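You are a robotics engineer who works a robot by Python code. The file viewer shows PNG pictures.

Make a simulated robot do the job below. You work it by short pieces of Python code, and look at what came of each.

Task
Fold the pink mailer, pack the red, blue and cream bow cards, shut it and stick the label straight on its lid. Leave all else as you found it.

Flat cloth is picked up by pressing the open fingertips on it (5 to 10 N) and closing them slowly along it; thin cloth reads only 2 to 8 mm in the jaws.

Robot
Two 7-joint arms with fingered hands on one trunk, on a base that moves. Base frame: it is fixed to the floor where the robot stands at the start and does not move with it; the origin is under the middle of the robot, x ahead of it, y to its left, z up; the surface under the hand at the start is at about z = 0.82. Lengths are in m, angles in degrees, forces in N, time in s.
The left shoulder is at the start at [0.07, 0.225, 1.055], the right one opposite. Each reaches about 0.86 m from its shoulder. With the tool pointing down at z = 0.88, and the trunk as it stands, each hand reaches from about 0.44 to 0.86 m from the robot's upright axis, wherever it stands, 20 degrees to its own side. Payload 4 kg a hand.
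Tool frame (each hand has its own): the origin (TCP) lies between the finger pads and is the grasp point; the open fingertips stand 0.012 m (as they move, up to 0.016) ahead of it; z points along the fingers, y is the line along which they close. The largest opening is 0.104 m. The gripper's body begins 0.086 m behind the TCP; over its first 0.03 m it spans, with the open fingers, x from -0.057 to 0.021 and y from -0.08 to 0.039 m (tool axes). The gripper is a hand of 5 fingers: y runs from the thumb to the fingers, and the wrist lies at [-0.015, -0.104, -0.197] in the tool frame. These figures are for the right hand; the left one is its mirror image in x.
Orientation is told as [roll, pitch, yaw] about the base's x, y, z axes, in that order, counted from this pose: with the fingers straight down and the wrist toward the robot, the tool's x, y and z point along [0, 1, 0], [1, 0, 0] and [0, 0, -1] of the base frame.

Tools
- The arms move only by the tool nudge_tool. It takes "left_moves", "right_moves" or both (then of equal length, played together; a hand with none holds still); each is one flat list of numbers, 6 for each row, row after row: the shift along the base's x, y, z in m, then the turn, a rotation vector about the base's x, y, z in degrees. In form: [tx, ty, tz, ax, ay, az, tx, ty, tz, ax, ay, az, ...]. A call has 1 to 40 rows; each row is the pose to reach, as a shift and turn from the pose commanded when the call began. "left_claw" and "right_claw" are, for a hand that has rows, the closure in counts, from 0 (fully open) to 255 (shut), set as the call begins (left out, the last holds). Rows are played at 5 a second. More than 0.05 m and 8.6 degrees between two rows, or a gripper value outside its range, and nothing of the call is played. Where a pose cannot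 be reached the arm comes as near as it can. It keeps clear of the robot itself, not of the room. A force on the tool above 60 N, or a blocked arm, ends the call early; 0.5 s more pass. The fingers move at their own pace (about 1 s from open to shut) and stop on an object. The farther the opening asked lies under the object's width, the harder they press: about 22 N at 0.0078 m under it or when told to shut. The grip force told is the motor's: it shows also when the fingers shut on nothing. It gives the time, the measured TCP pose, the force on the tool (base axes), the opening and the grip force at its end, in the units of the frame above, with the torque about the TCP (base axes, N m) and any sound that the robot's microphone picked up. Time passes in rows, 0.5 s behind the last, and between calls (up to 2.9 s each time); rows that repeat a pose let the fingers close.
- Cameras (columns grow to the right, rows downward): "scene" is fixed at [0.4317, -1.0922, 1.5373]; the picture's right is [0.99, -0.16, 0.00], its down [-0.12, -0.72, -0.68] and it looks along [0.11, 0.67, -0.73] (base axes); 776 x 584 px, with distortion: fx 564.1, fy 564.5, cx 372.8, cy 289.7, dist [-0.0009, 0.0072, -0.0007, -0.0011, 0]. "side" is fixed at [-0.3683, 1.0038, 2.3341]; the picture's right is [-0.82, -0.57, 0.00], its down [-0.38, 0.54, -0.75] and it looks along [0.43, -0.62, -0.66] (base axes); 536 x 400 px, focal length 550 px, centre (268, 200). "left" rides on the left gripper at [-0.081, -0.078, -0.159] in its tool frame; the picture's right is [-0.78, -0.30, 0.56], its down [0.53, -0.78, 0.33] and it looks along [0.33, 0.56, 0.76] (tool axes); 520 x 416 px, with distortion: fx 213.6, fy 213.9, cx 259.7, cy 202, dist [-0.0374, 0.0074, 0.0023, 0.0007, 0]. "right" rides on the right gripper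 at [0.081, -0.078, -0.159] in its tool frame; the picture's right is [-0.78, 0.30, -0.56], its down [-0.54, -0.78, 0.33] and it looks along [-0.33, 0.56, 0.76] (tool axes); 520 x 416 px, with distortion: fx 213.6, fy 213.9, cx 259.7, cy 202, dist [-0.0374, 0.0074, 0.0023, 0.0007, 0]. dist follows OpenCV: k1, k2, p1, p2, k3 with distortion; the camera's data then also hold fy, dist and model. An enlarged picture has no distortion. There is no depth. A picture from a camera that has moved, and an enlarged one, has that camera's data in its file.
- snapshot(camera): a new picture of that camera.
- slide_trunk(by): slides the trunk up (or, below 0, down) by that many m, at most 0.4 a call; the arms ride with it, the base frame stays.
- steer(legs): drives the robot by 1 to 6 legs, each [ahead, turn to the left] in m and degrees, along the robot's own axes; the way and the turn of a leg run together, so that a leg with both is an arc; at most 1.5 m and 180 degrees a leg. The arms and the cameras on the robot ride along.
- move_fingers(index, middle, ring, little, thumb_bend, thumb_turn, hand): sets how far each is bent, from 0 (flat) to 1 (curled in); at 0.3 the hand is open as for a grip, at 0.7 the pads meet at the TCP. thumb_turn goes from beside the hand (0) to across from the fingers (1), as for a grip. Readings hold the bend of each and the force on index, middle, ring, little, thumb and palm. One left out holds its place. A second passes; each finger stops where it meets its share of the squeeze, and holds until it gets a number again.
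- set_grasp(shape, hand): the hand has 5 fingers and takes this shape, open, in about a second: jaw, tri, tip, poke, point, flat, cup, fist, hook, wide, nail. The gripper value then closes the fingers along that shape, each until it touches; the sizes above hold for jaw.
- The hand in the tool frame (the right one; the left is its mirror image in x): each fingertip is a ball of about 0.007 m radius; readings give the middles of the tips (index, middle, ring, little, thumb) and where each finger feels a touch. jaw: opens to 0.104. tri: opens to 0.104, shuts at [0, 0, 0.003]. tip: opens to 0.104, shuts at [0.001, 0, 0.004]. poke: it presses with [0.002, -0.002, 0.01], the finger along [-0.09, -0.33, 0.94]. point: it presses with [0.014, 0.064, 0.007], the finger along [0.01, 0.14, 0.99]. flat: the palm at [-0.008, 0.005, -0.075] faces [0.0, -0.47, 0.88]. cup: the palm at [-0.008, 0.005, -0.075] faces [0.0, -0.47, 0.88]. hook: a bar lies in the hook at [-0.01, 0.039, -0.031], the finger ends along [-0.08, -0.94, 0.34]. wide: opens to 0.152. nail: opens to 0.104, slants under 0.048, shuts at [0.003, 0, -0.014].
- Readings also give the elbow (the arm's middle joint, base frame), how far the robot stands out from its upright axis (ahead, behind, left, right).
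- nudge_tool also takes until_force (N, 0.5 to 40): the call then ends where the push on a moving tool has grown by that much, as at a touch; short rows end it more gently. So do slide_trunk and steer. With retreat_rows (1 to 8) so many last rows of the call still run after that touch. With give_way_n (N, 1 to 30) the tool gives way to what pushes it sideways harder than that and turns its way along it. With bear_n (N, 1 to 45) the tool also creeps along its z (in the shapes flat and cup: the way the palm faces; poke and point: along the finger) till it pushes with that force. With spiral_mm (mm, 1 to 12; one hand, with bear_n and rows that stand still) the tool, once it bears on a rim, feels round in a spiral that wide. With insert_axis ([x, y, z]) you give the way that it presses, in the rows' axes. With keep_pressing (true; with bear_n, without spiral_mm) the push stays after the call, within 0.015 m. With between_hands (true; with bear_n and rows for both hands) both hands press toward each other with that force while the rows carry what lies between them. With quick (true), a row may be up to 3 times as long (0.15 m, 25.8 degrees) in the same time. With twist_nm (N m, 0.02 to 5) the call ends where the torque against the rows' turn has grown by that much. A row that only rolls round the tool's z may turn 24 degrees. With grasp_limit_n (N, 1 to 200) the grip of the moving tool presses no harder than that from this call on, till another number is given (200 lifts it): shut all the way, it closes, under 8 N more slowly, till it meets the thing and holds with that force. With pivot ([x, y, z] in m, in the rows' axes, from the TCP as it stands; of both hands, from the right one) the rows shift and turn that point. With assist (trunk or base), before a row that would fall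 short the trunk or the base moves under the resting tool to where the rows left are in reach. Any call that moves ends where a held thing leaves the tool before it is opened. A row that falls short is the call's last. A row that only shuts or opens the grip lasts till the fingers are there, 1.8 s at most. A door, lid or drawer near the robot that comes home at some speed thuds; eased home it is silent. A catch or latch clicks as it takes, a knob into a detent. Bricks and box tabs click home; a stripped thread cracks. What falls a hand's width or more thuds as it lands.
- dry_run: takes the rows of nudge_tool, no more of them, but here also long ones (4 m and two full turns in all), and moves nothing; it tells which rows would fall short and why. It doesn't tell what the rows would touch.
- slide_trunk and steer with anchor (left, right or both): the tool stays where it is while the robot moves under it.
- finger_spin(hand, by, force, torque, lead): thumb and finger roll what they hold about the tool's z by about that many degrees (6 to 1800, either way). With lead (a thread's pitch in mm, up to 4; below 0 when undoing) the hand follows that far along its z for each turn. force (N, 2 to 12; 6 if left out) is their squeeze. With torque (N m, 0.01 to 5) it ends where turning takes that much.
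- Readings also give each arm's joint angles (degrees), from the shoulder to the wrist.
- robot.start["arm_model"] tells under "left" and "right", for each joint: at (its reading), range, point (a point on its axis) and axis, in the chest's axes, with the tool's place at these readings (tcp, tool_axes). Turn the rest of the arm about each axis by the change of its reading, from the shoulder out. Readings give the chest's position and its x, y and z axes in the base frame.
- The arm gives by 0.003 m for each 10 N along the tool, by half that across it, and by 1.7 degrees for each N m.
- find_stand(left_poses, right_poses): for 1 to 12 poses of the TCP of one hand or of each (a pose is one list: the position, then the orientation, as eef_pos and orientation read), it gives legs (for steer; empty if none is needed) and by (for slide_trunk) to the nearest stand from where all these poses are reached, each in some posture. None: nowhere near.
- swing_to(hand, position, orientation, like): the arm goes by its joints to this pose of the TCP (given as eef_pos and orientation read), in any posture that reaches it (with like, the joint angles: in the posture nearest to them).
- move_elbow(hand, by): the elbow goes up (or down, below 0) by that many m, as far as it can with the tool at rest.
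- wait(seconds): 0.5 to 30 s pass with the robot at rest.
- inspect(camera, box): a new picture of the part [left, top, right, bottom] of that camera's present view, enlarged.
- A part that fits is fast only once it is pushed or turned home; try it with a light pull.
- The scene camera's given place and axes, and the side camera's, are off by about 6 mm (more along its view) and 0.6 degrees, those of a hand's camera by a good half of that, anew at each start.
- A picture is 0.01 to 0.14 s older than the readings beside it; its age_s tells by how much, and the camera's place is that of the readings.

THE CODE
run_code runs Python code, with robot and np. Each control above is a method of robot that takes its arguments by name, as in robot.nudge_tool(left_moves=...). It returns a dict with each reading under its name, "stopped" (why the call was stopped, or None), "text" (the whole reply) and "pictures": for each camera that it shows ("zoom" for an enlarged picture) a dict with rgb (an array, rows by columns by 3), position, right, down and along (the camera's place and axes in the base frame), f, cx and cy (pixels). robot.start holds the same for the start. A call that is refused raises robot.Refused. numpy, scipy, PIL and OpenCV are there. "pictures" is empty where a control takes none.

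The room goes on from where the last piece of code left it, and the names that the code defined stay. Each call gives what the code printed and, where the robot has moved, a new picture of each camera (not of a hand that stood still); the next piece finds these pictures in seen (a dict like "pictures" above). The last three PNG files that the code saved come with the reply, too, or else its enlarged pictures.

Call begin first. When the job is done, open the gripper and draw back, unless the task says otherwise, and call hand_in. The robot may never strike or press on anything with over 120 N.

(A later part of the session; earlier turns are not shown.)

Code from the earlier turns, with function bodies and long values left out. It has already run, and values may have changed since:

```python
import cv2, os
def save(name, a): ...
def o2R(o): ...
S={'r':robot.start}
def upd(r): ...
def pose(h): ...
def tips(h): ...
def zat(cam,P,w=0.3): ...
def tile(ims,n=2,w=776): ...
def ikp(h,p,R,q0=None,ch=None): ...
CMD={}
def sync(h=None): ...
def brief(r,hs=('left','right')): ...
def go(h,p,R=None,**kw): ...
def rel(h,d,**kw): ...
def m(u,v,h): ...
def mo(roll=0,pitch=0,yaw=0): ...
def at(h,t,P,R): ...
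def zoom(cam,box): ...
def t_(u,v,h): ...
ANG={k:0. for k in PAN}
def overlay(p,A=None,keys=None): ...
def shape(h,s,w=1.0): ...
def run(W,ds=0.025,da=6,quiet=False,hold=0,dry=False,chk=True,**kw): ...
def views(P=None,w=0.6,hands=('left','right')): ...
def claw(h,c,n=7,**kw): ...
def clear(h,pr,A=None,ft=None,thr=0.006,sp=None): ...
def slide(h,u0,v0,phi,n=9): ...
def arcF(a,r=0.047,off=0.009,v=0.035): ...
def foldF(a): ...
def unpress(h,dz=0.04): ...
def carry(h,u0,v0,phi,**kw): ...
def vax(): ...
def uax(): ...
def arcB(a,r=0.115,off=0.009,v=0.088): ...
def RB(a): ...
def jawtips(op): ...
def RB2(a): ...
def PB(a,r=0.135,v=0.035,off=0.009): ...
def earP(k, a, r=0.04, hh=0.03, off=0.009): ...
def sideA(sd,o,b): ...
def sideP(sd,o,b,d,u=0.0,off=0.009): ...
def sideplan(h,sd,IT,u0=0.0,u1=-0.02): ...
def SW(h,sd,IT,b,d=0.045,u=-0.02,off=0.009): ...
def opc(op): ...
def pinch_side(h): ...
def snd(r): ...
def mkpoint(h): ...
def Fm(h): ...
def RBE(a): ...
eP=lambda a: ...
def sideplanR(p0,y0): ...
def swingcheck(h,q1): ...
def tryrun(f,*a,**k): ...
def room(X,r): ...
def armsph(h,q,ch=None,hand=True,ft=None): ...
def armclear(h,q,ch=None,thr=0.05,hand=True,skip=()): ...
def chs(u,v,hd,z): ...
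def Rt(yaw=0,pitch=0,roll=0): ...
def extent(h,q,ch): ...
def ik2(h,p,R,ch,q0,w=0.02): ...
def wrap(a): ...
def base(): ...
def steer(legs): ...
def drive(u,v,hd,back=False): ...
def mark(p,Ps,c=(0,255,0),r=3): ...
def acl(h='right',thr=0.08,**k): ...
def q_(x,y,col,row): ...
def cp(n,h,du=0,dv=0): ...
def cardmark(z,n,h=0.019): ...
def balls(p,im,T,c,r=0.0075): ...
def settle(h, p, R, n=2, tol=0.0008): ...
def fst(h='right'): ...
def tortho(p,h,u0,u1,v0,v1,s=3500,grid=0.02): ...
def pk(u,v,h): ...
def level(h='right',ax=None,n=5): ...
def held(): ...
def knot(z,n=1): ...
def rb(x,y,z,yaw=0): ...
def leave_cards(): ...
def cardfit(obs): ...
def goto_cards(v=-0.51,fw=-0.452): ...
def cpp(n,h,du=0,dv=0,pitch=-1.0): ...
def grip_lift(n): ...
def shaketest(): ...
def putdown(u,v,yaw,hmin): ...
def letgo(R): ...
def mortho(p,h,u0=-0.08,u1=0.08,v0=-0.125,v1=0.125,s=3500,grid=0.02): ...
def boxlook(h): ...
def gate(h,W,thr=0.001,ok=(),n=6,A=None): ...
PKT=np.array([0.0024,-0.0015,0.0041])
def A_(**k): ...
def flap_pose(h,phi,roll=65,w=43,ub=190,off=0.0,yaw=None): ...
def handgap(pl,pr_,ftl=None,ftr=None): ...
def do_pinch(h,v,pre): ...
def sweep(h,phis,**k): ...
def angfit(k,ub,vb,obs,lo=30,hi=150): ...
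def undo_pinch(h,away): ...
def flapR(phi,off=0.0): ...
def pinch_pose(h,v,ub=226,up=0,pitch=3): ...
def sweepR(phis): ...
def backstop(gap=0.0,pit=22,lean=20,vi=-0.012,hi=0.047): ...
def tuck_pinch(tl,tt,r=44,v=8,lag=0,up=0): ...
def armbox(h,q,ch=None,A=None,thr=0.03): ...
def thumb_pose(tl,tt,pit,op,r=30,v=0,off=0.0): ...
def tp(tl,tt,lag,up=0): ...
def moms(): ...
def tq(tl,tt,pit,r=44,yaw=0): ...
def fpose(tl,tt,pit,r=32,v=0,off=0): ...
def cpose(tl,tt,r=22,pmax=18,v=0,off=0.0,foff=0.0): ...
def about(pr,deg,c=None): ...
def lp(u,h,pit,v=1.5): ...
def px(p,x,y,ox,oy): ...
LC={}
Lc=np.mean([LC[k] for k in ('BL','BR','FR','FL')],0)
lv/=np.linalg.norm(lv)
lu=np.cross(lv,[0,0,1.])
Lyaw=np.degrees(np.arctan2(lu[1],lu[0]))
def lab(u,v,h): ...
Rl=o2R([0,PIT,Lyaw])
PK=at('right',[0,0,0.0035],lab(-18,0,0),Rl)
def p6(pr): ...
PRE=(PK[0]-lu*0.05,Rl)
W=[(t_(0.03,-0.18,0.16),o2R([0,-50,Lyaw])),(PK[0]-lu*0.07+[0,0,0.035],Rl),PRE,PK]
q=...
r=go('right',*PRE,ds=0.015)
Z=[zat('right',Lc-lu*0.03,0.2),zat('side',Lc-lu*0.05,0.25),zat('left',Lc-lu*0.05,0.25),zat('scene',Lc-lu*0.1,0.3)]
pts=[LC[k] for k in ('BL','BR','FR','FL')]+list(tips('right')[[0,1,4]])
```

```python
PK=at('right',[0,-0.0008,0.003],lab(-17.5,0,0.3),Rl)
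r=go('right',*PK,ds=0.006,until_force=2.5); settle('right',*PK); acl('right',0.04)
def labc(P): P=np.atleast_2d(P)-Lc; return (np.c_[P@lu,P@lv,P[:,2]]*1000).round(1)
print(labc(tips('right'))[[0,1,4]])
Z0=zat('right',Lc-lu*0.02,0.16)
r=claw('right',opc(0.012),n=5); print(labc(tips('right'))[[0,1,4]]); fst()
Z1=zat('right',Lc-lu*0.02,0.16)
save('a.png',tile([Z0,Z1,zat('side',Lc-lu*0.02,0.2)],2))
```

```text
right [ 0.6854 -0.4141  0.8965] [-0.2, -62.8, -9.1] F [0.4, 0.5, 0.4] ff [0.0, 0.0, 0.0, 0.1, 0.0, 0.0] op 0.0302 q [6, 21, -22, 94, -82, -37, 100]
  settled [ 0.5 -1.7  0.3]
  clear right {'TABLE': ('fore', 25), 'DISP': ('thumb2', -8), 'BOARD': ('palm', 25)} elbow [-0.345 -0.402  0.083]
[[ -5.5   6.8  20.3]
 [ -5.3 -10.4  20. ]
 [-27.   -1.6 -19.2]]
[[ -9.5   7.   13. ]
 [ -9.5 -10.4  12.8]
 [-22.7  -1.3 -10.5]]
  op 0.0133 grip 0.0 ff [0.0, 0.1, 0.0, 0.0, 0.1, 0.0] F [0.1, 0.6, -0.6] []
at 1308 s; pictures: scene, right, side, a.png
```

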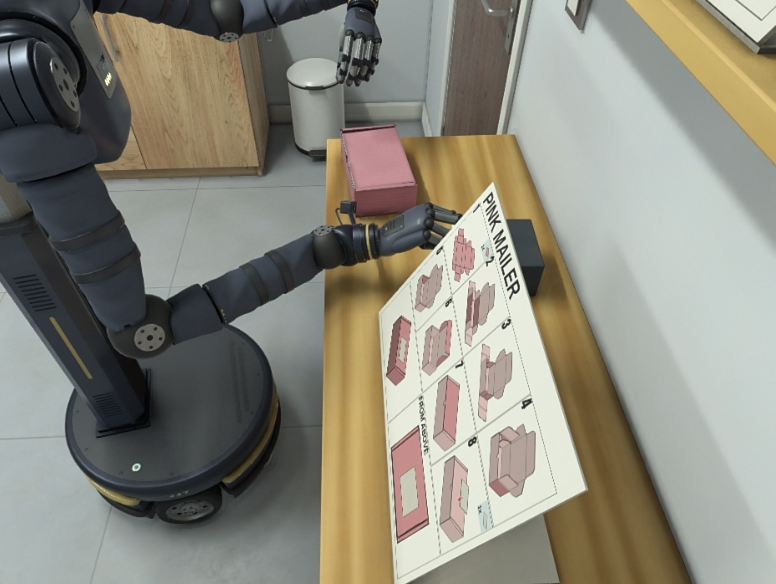

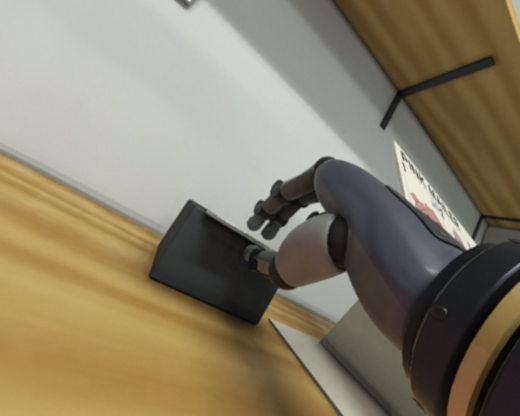

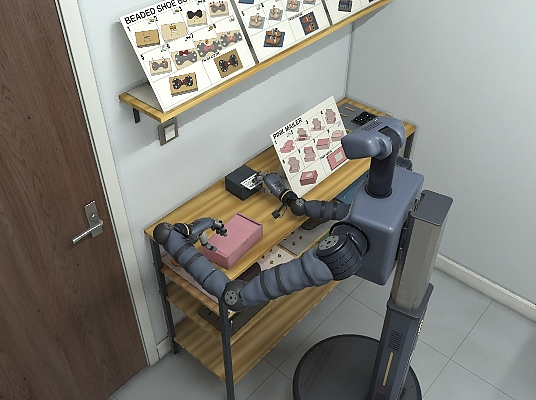

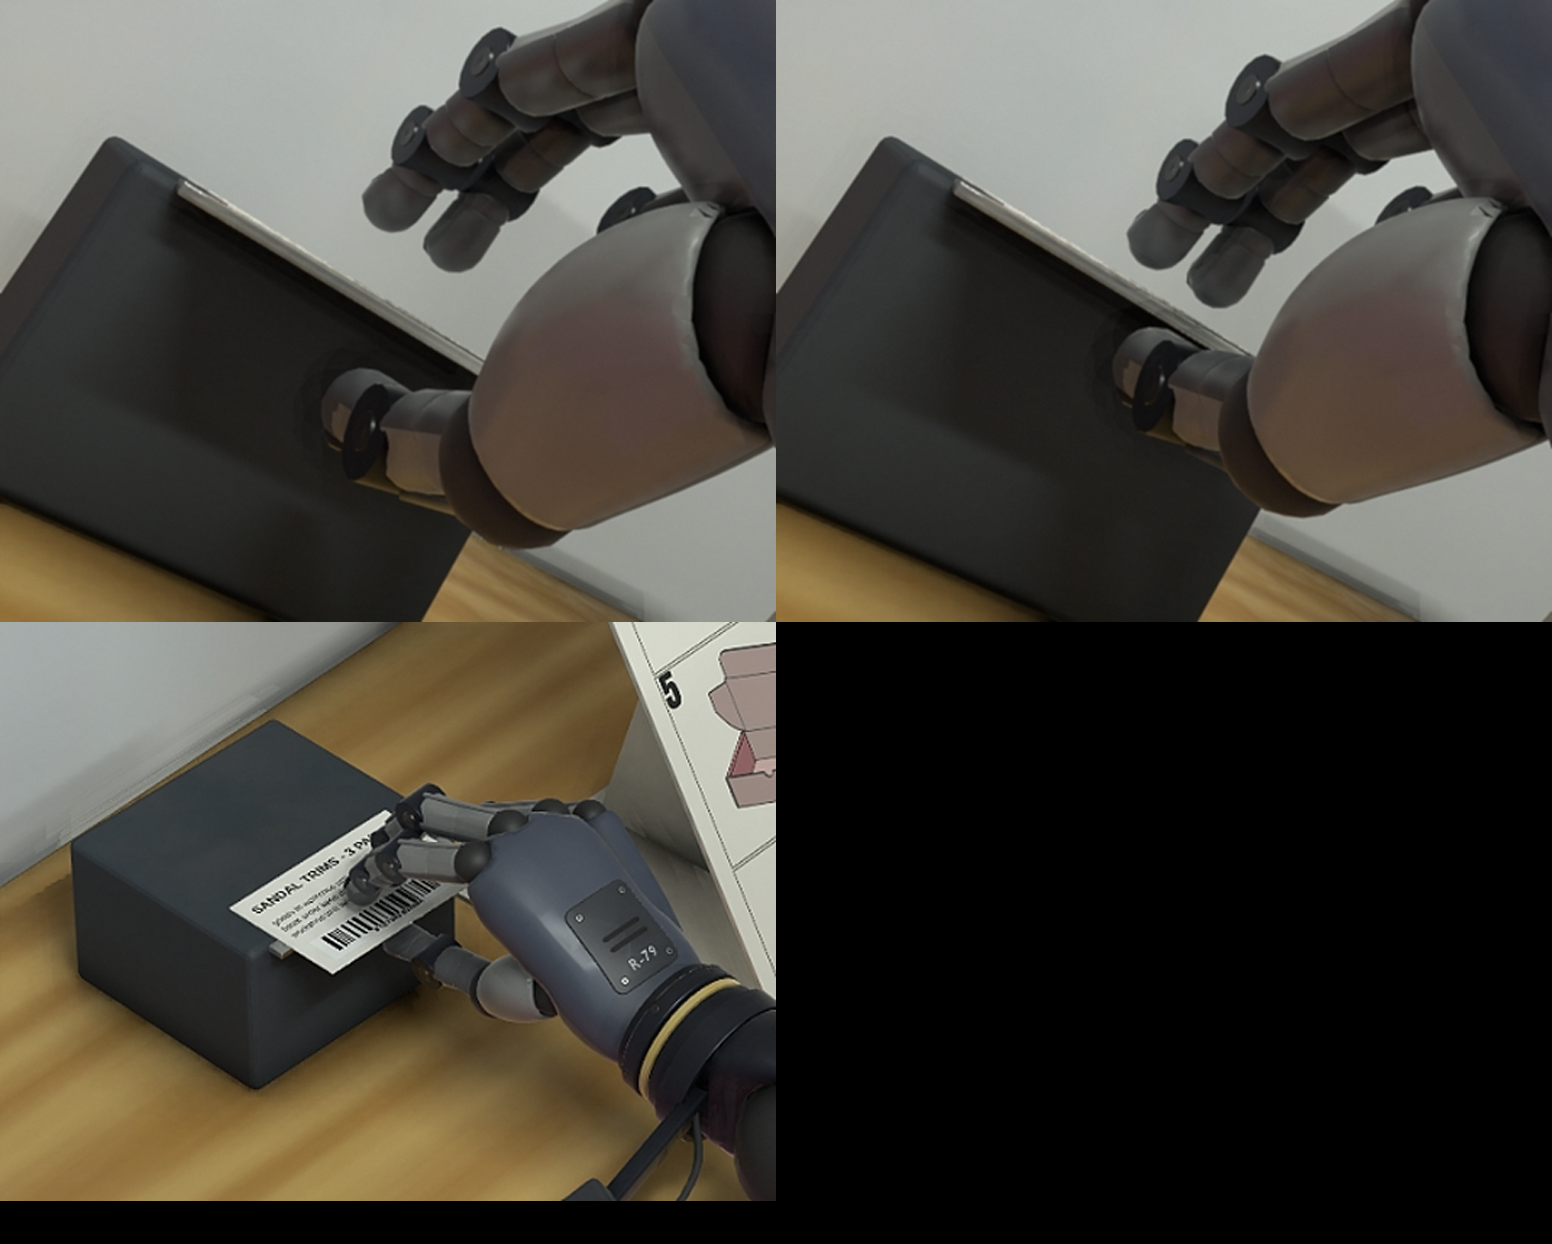

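```python
r=claw('right',255,n=12,grasp_limit_n=6); brief(r,['right']); print(labc(tips('right'))[[0,1,4]], r.get('right_touch'), r['right_torque']); fst()
save('a.png',tile([zat('right',Lc-lu*0.02,0.16),zat('side',Lc-lu*0.02,0.2)],2))
```

```text
right [ 0.6874 -0.4174  0.8981] [-0.2, -63.0, -9.2] F [0.81, -0.43, 1.94] ff [3.4, 4.9, 0.0, 0.0, 5.7, 0.1] op 0.0001 q [6, 21, -21, 94, -82, -37, 100]
[[-13.6   7.3   5.3]
 [-12.4  -9.4   6.3]
 [-21.   -0.2  -7.1]] [[0.0087, 0.0005, 0.0063], [-0.0054, 0.0024, 0.0101], None, None, [0.0014, -0.0058, -0.0073]] [-0.04, -0.13, 0.01]
  op 0.0001 grip 6.2 ff [3.4, 4.9, 0.0, 0.0, 5.7, 0.1] F [0.1, -0.6, 2.8] ['right_touch: [[0.0087, 0.0005, 0.0063], [-0.0054, 0.0024, 0.0101], -, -, [0.0014, -0.0058, -0.0073]]']
at 1311 s; pictures: scene, right, side, a.png
```

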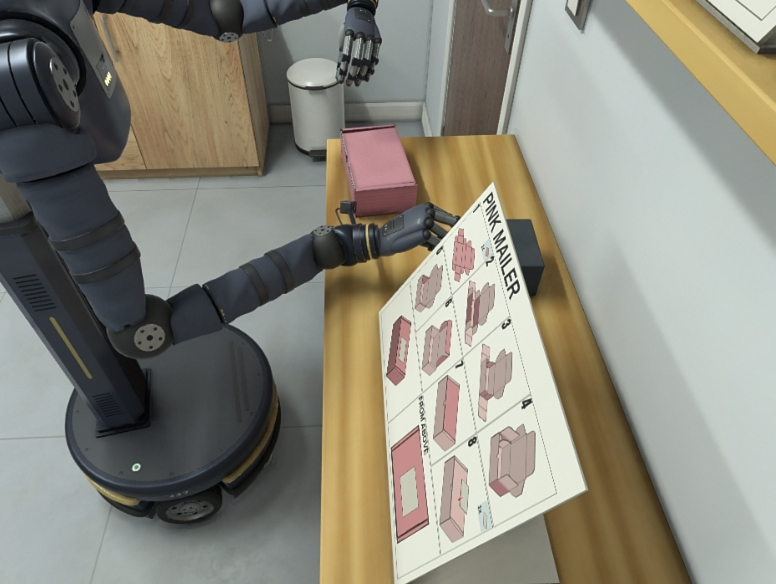

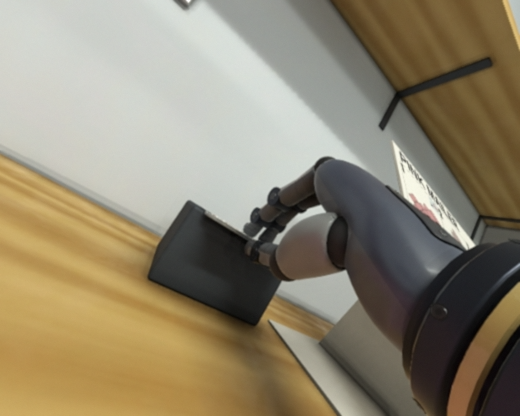

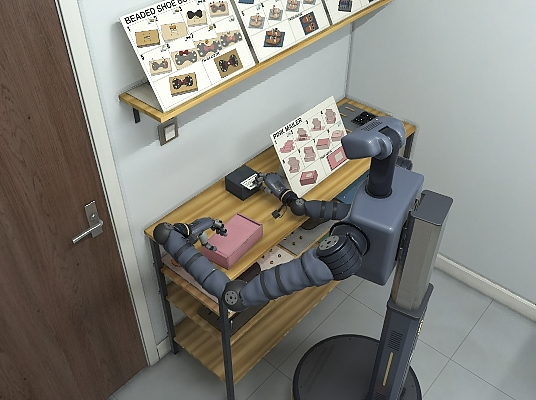

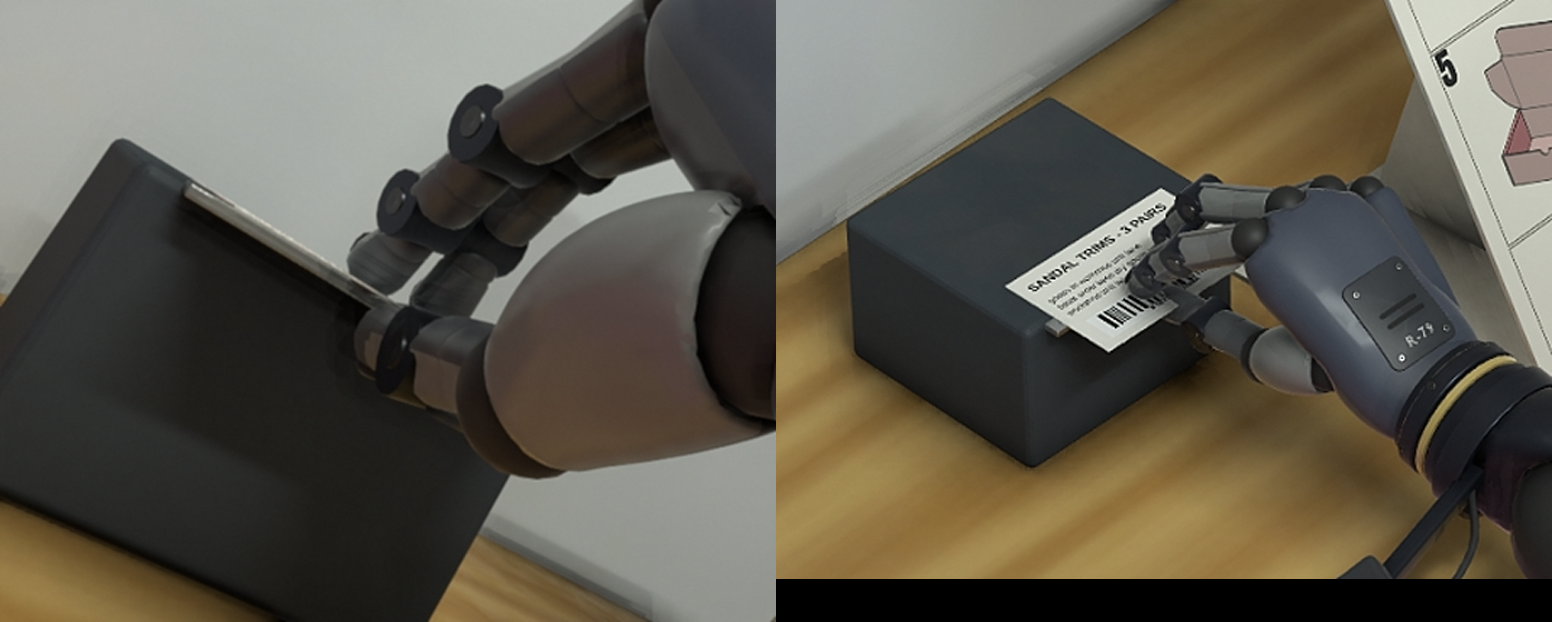

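```python
sync('right')
for i in range(3):
    r=tryrun(rel,'right',-lu*0.001+np.array([0,0,0.002]),ds=0.0008,hold=2,quiet=True)
    print(i,labc(tips('right'))[[0,1,4]].tolist(),r.get('right_mean force'),r['right_torque'],r['right_finger forces'],r.get('right_touch'),[l for l in r['text'].split('\n') if 'sound' in l])
save('a.png',tile([zat('right',Lc-lu*0.02,0.16),zat('side',Lc-lu*0.02,0.2)],2))
```

```text
0 [[-14.0, 6.8, 7.6], [-14.1, -9.8, 7.6], [-21.2, -1.2, -3.4]] [0.6, -0.26, 1.48] [0.0, -0.08, -0.05] [3.0, 3.6, 0.0, 0.0, 5.2, 0.0] [[0.0098, -0.0007, 0.0059], [-0.0072, 0.0015, 0.0071], None, None, [0.0014, -0.0051, -0.0037]] []
1 [[-15.7, 9.1, 8.5], [-15.8, -7.5, 8.5], [-22.9, 1.0, -2.5]] [0.96, 0.1, 1.15] [-0.01, -0.05, 0.02] [2.9, 3.1, 0.1, 0.1, 4.9, 0.1] [[0.0096, -0.0004, 0.0058], [-0.0079, 0.0011, 0.0075], None, None, [0.0002, -0.0043, -0.0043]] []
2 [[-16.1, 7.6, 9.6], [-16.1, -9.0, 9.6], [-23.3, -0.5, -1.4]] [0.5, -0.15, 0.91] [-0.01, -0.06, 0.01] [2.9, 2.9, 0.0, 0.0, 4.8, 0.0] [[0.0082, 0.0002, 0.0066], [-0.0078, 0.0001, 0.006], None, None, [0.0005, -0.003, -0.0013]] []
at 1315 s; pictures: scene, right, side, a.png
```

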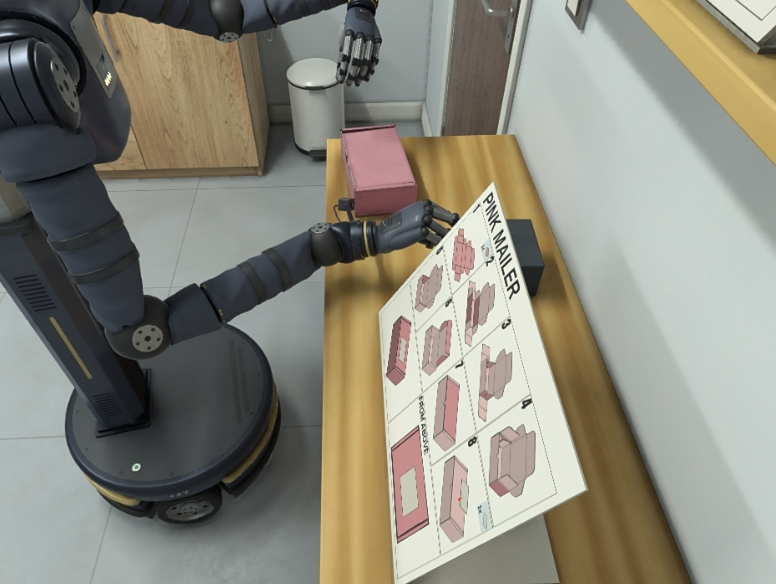

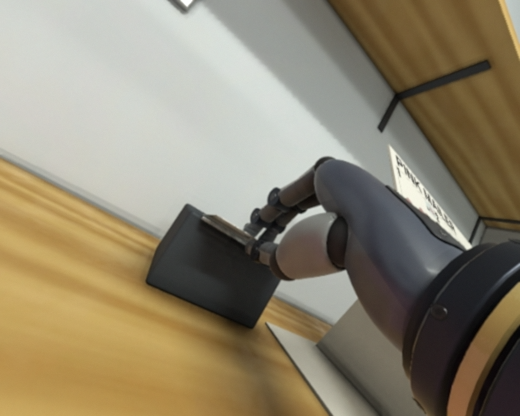

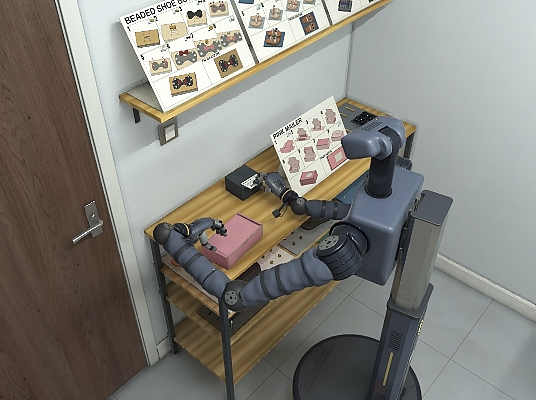

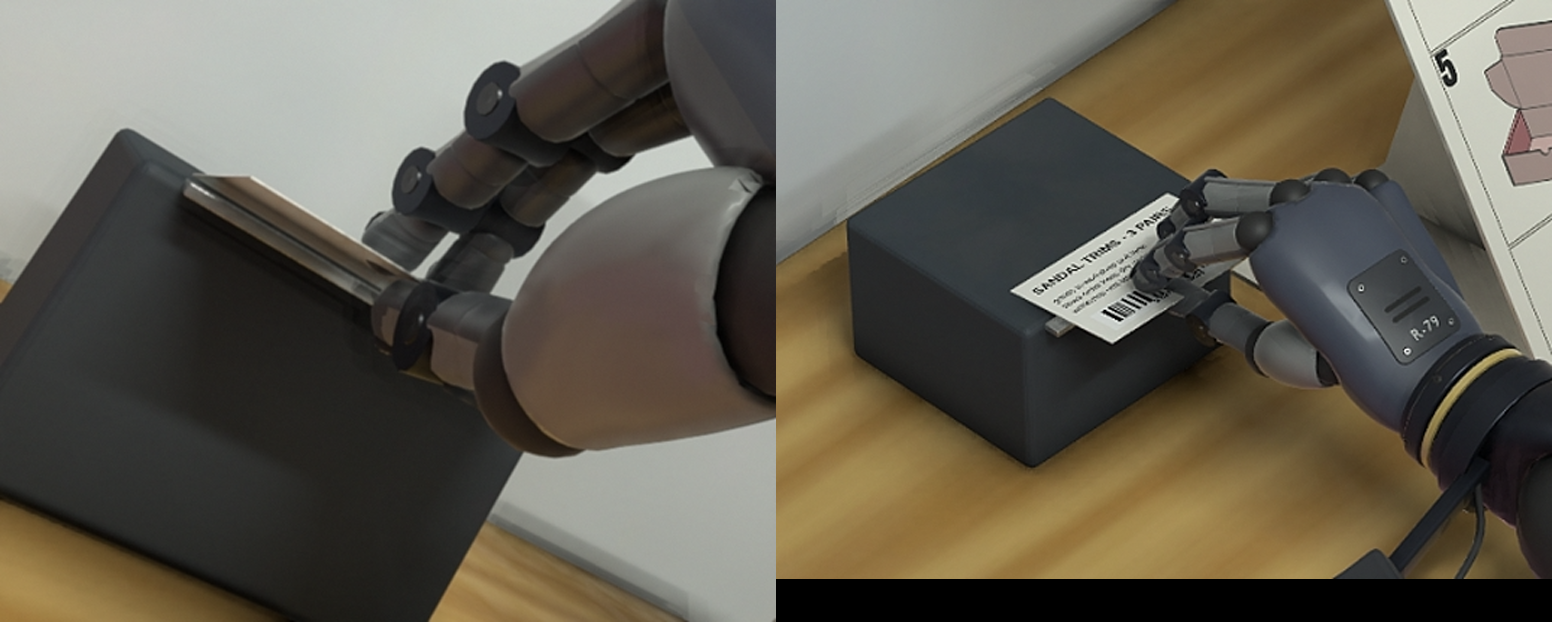

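```python
sync('right')
r=tryrun(rel,'right',np.array([0,0,0.022]),ds=0.003,hold=1); print(r.get('right_touch'))
r=tryrun(rel,'right',-lu*0.008+np.array([0,0,0.025]),ds=0.005,hold=1); print(r.get('right_touch'), r['right_fingertips'])
P0=pose('right')[0]+lu*0.02
save('a.png',tile([zat('right',P0,0.16),zat('side',P0,0.2),zat('left',P0,0.2),zat('scene',P0,0.2)],2))
```

```text
right [ 0.6857 -0.4158  0.9252] [-0.1, -62.9, -9.1] F [-0.4, -0.2, -0.6] ff [2.3, 2.1, 0.0, 0.1, 4.3, 0.0] op 0.0001 q [6, 22, -21, 99, -74, -37, 92]
[[0.008, -0.0008, 0.0036], [-0.0077, -0.0006, 0.0026], None, None, [-0.0002, -0.0008, 0.0036]]
  right [ 0.6759 -0.4142  0.9511] [-0.2, -62.9, -9.1] F [-0.6, 0.9, -0.5] ff [2.3, 2.1, 0.0, 0.1, 4.4, 0.1] op 0.0001 q [6, 23, -20, 105, -68, -38, 84]
[[0.0081, -0.0007, 0.0038], [-0.008, -0.0011, 0.0026], None, None, [-0.0001, -0.0015, 0.0033]] [[0.0073, 0.005, 0.0041], [-0.009, 0.0043, 0.0034], [-0.025, -0.004, -0.0659], [-0.0378, -0.0059, -0.071], [0.0005, -0.0068, 0.0023]]
at 1318 s; pictures: scene, right, side, a.png
```

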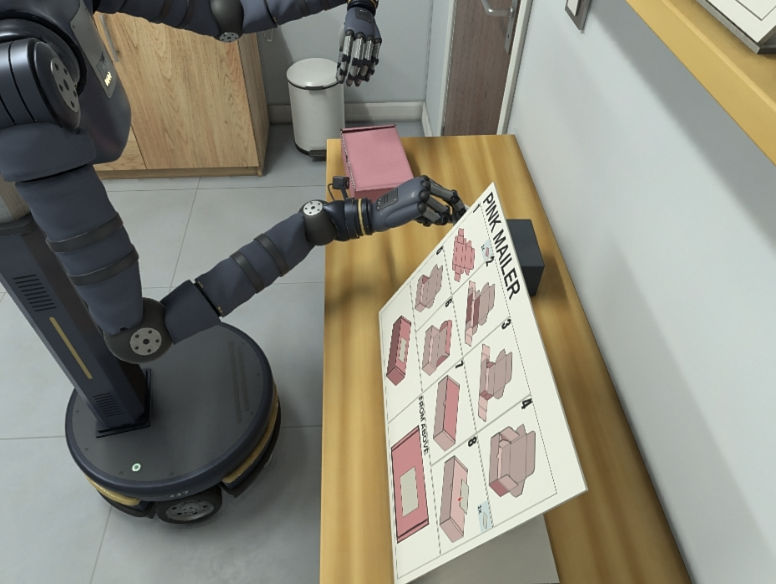

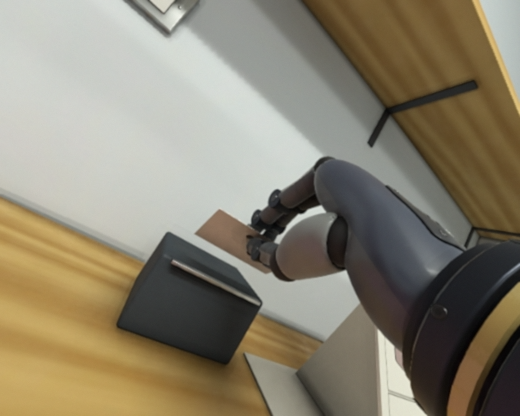

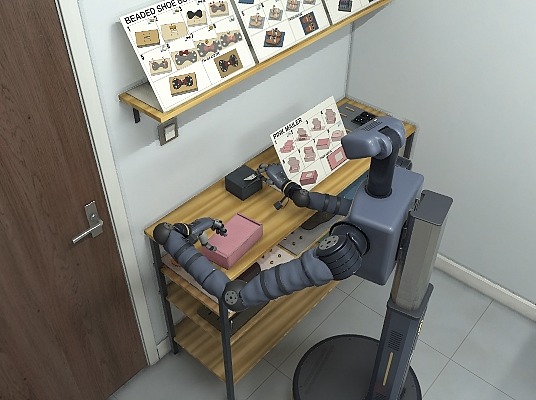

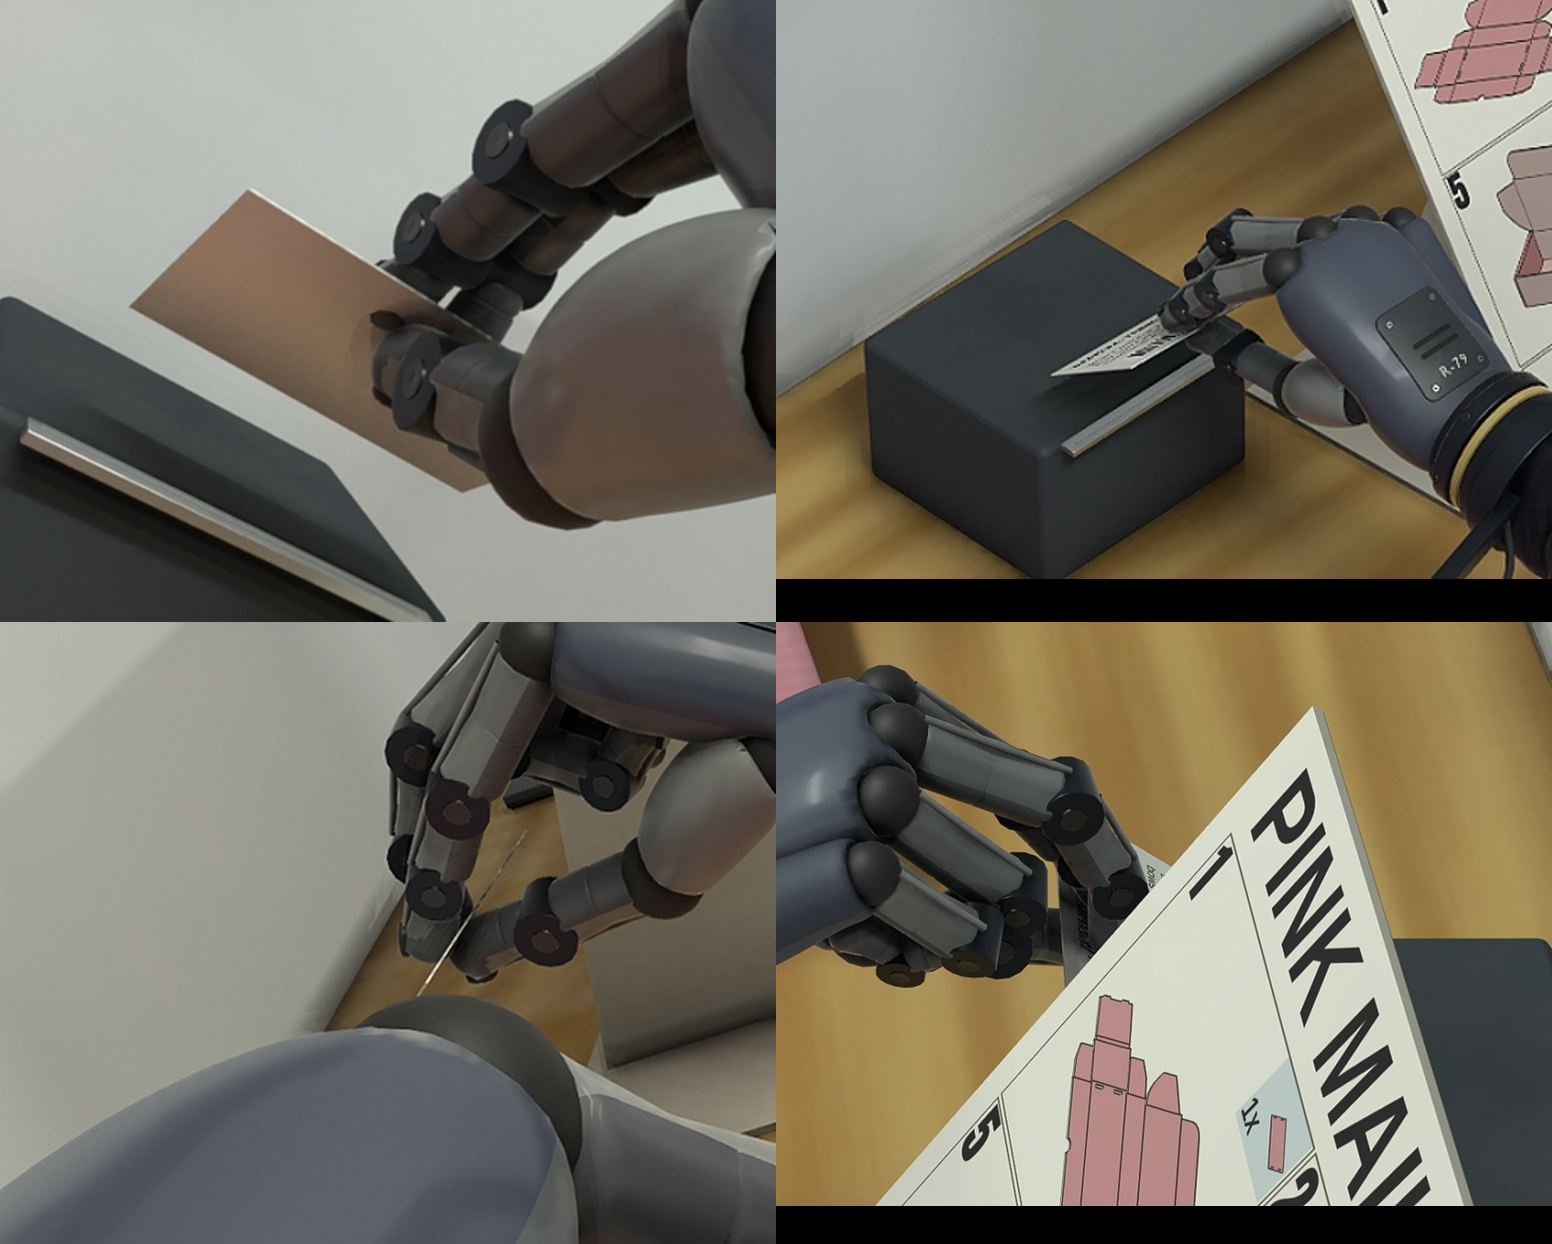

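```python
Zb=zoom('scene',[380,415,480,555]); im=Zb['rgb']; print(im.shape)
save('a.png',cv2.resize(im,None,fx=2,fy=2,interpolation=cv2.INTER_CUBIC))
```

```text
(584, 776, 3)
at 1318 s; pictures: a.png
```

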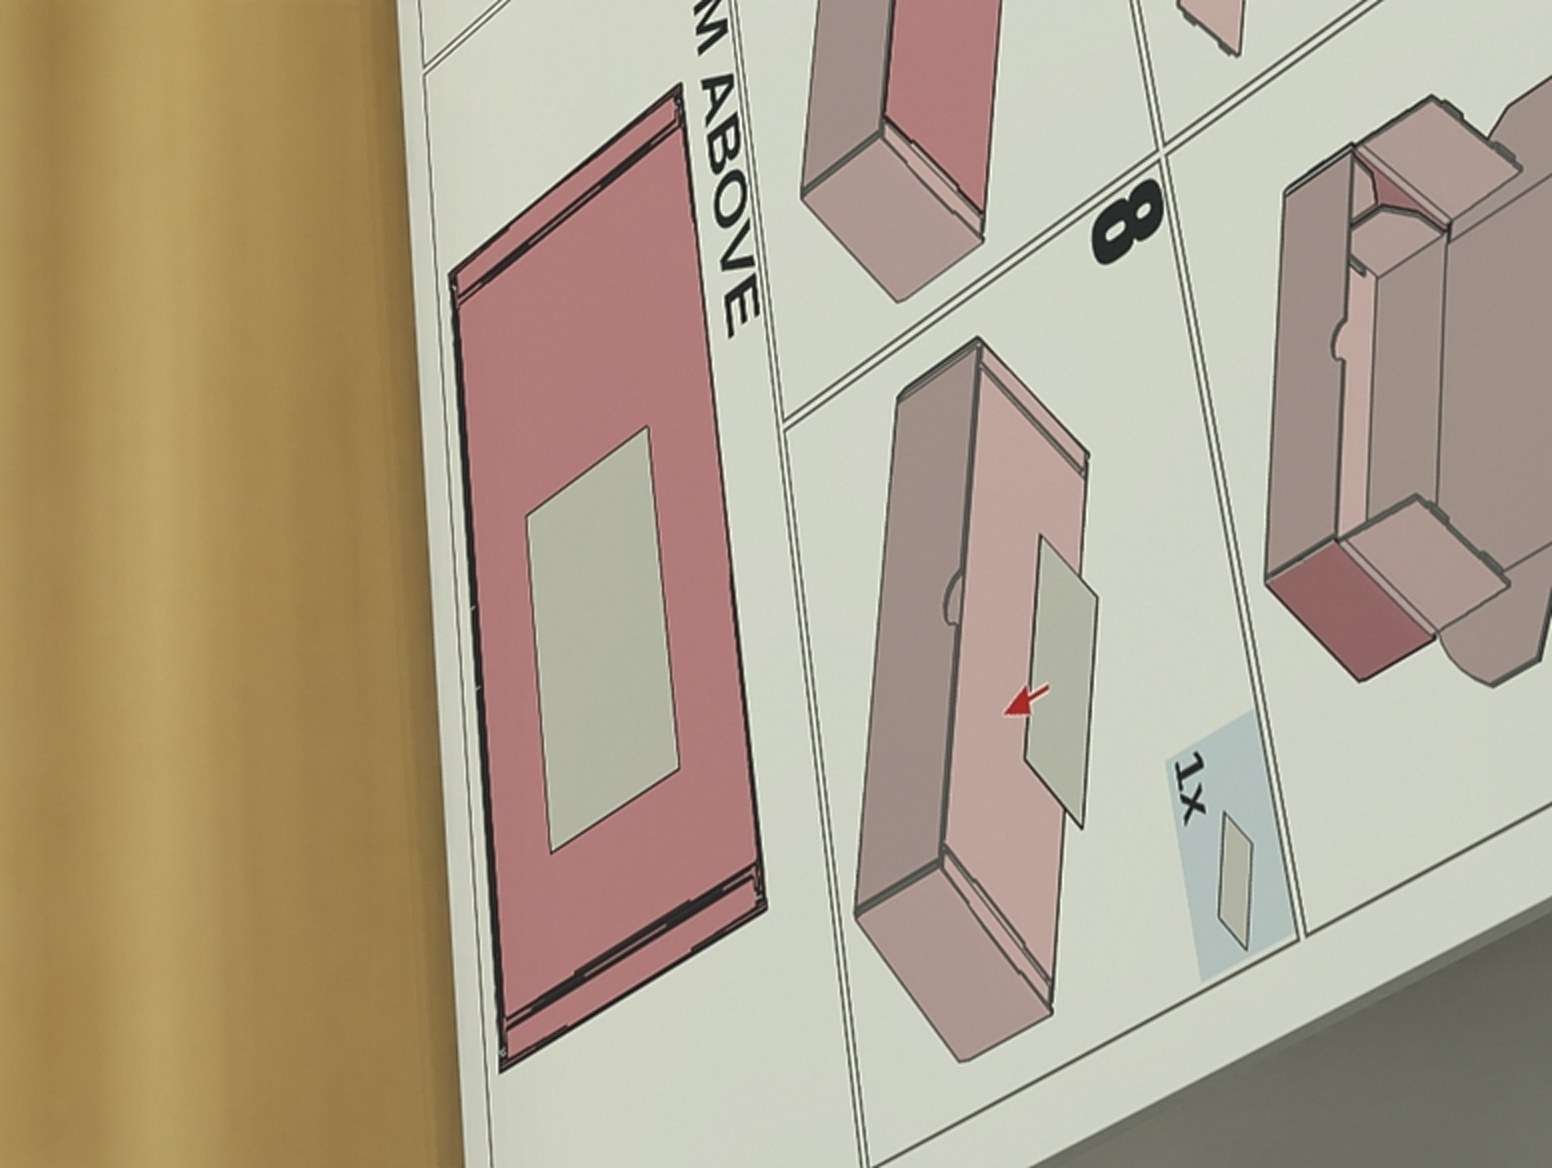

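```python
src=np.float32([[681,85],[766,908],[501,1071],[450,273]])  # back-left, back-right, front-right, front-left
dst=np.float32([[60.7,109.6],[60.7,-109.6],[-60.7,-109.6],[-60.7,109.6]])
Hh=cv2.getPerspectiveTransform(src,dst)
pt=np.float32([[648,426],[680,768],[551,853],[527,517],[473,608],[478,688]])
o=cv2.perspectiveTransform(pt[None],Hh)[0]; print(o.round(1),'centre',o[:4].mean(0))
d2=np.float32([[100+(109.6-v)*4,60+(60.7-u)*4] for u,v in dst])
save('a.png',cv2.warpPerspective(cv2.resize(im,None,fx=2,fy=2,interpolation=cv2.INTER_CUBIC),cv2.getPerspectiveTransform(src,d2),(1080,620)))
```

```text
[[ 30.4  24.9]
 [ 30.5 -65.2]
 [-30.4 -65.2]
 [-30.2  24.6]
 [-59.9  10.9]
 [-60.  -11.1]] centre [  0.0591 -20.2132]
at 1318 s; pictures: a.png
```

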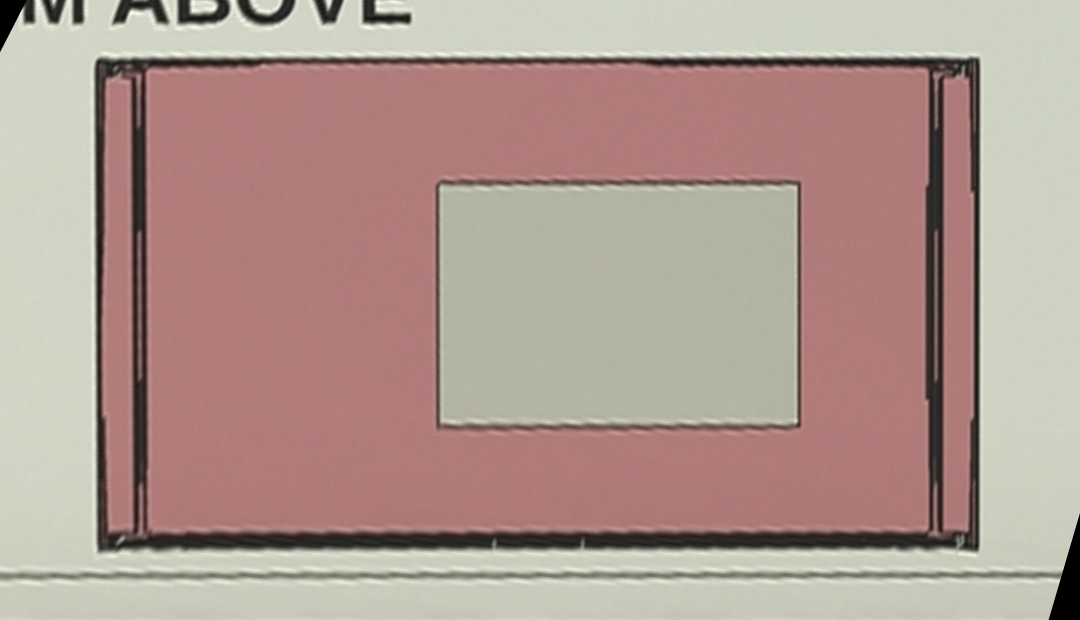

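```python
ANG.update(lid=91.5,tuck=88,F=90,B=90)
sync()
HOV=at('right',[0,0,0.0035],m(-0.02,-0.02,0.135),mo(0,-61,0))
W=[(CMD['right'][0]-lu*0.04+[0,0,0.012],CMD['right'][1]),HOV]
gate('right',W,thr=0.008,ok=('DISP',)); print(handgap(pose('left'),HOV))
r=tryrun(run,{'right':W},ds=0.015,da=4); print(r.get('right_touch')); acl('right',0.05)
shape('left','poke',1.0)
LV=at('left',PKT,m(0.075,0.01,0.15),mo(0,0,-85))
print(clear('left',LV,thr=0.03),handgap(LV,pose('right')))
q=ikp('left',*LV); print(armclear('left',q,thr=0.06))
mid=(m(0.07,0.09,0.17),mo(-5,-5,-85)); print(handgap(mid,pose('right')))
run({'left':[mid,LV]},ds=0.02,da=5,dry=True)
```

```text
('mid1', 'ind0', 92)
  right [ 0.569  -0.149   0.9558] [0.1, -61.0, 0.2] F [0.1, 0.5, -0.5] ff [2.1, 2.1, 0.0, 0.0, 3.9, 0.0] op 0.0001 q [10, 5, -52, 105, -78, -59, 74]
[[0.0086, -0.001, 0.0029], [-0.0079, -0.0002, 0.0028], None, None, [0.0004, -0.0021, 0.0028]]
  clear right {} elbow [-0.347 -0.296  0.063]
{} ('ind2', 'ind2', 79)
left q [ 77.  14. -67.  51.  99. -76. -58.] err 0.0000 0.0 margin 37 elbow [0.39 0.11 1.14] wrist [ 0.67 -0.02  1.17]
{}
('ind2', 'ind2', 119)
dry: ok 12
at 1325 s; pictures: scene, right, left, side
```

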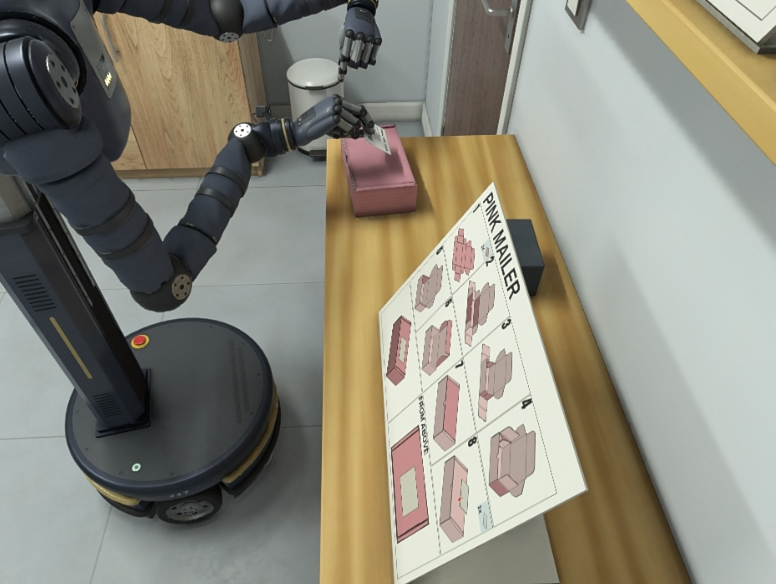

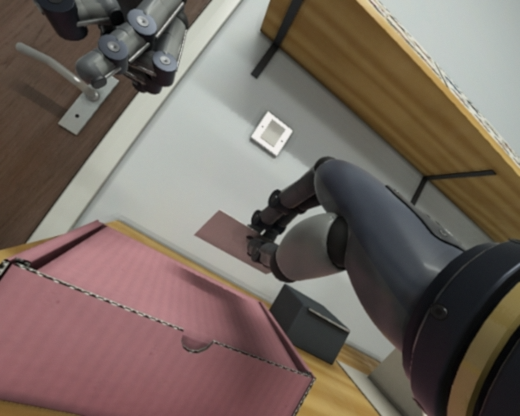

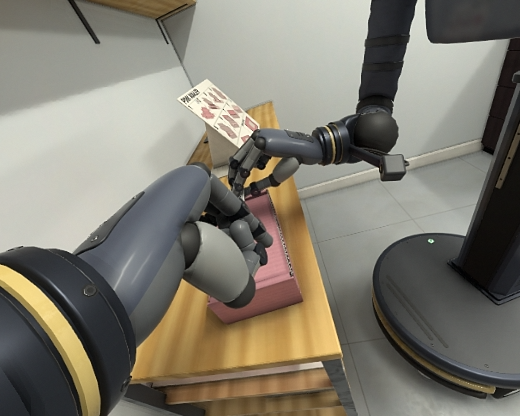

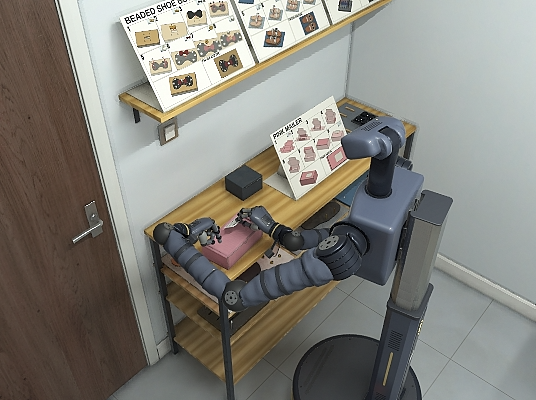

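```python
r=run({'left':[mid,LV]},ds=0.02,da=5); acl('left',0.06)
upd(robot.wait(seconds=0.6))
P0=m(0.0,-0.02,0.11)
Z=[zat('right',P0,0.15),zat('side',P0,0.16),zat('left',P0,0.16),zat('scene',P0,0.16)]
save('b.png',tile(Z,2))
V=views(m(0.0,0,0.05),0.36)
save('a.png',tile([overlay(p,keys=['base','F','B','lid','oL','oR','sL','sR']) for p in V],2))
```

```text
left [ 0.6693 -0.1231  0.9732] [-0.1, 0.2, -84.8] F [-0.2, -0.1, -1.1] ff [0.0, 0.0, 0.0, 0.0, 0.0, 0.1] op 0.0001 q [69, 8, -44, 50, 78, -87, -59]
  clear left {} elbow [-0.209  0.232  0.283]
at 1329 s; pictures: scene, left, side, b.png, a.png
```

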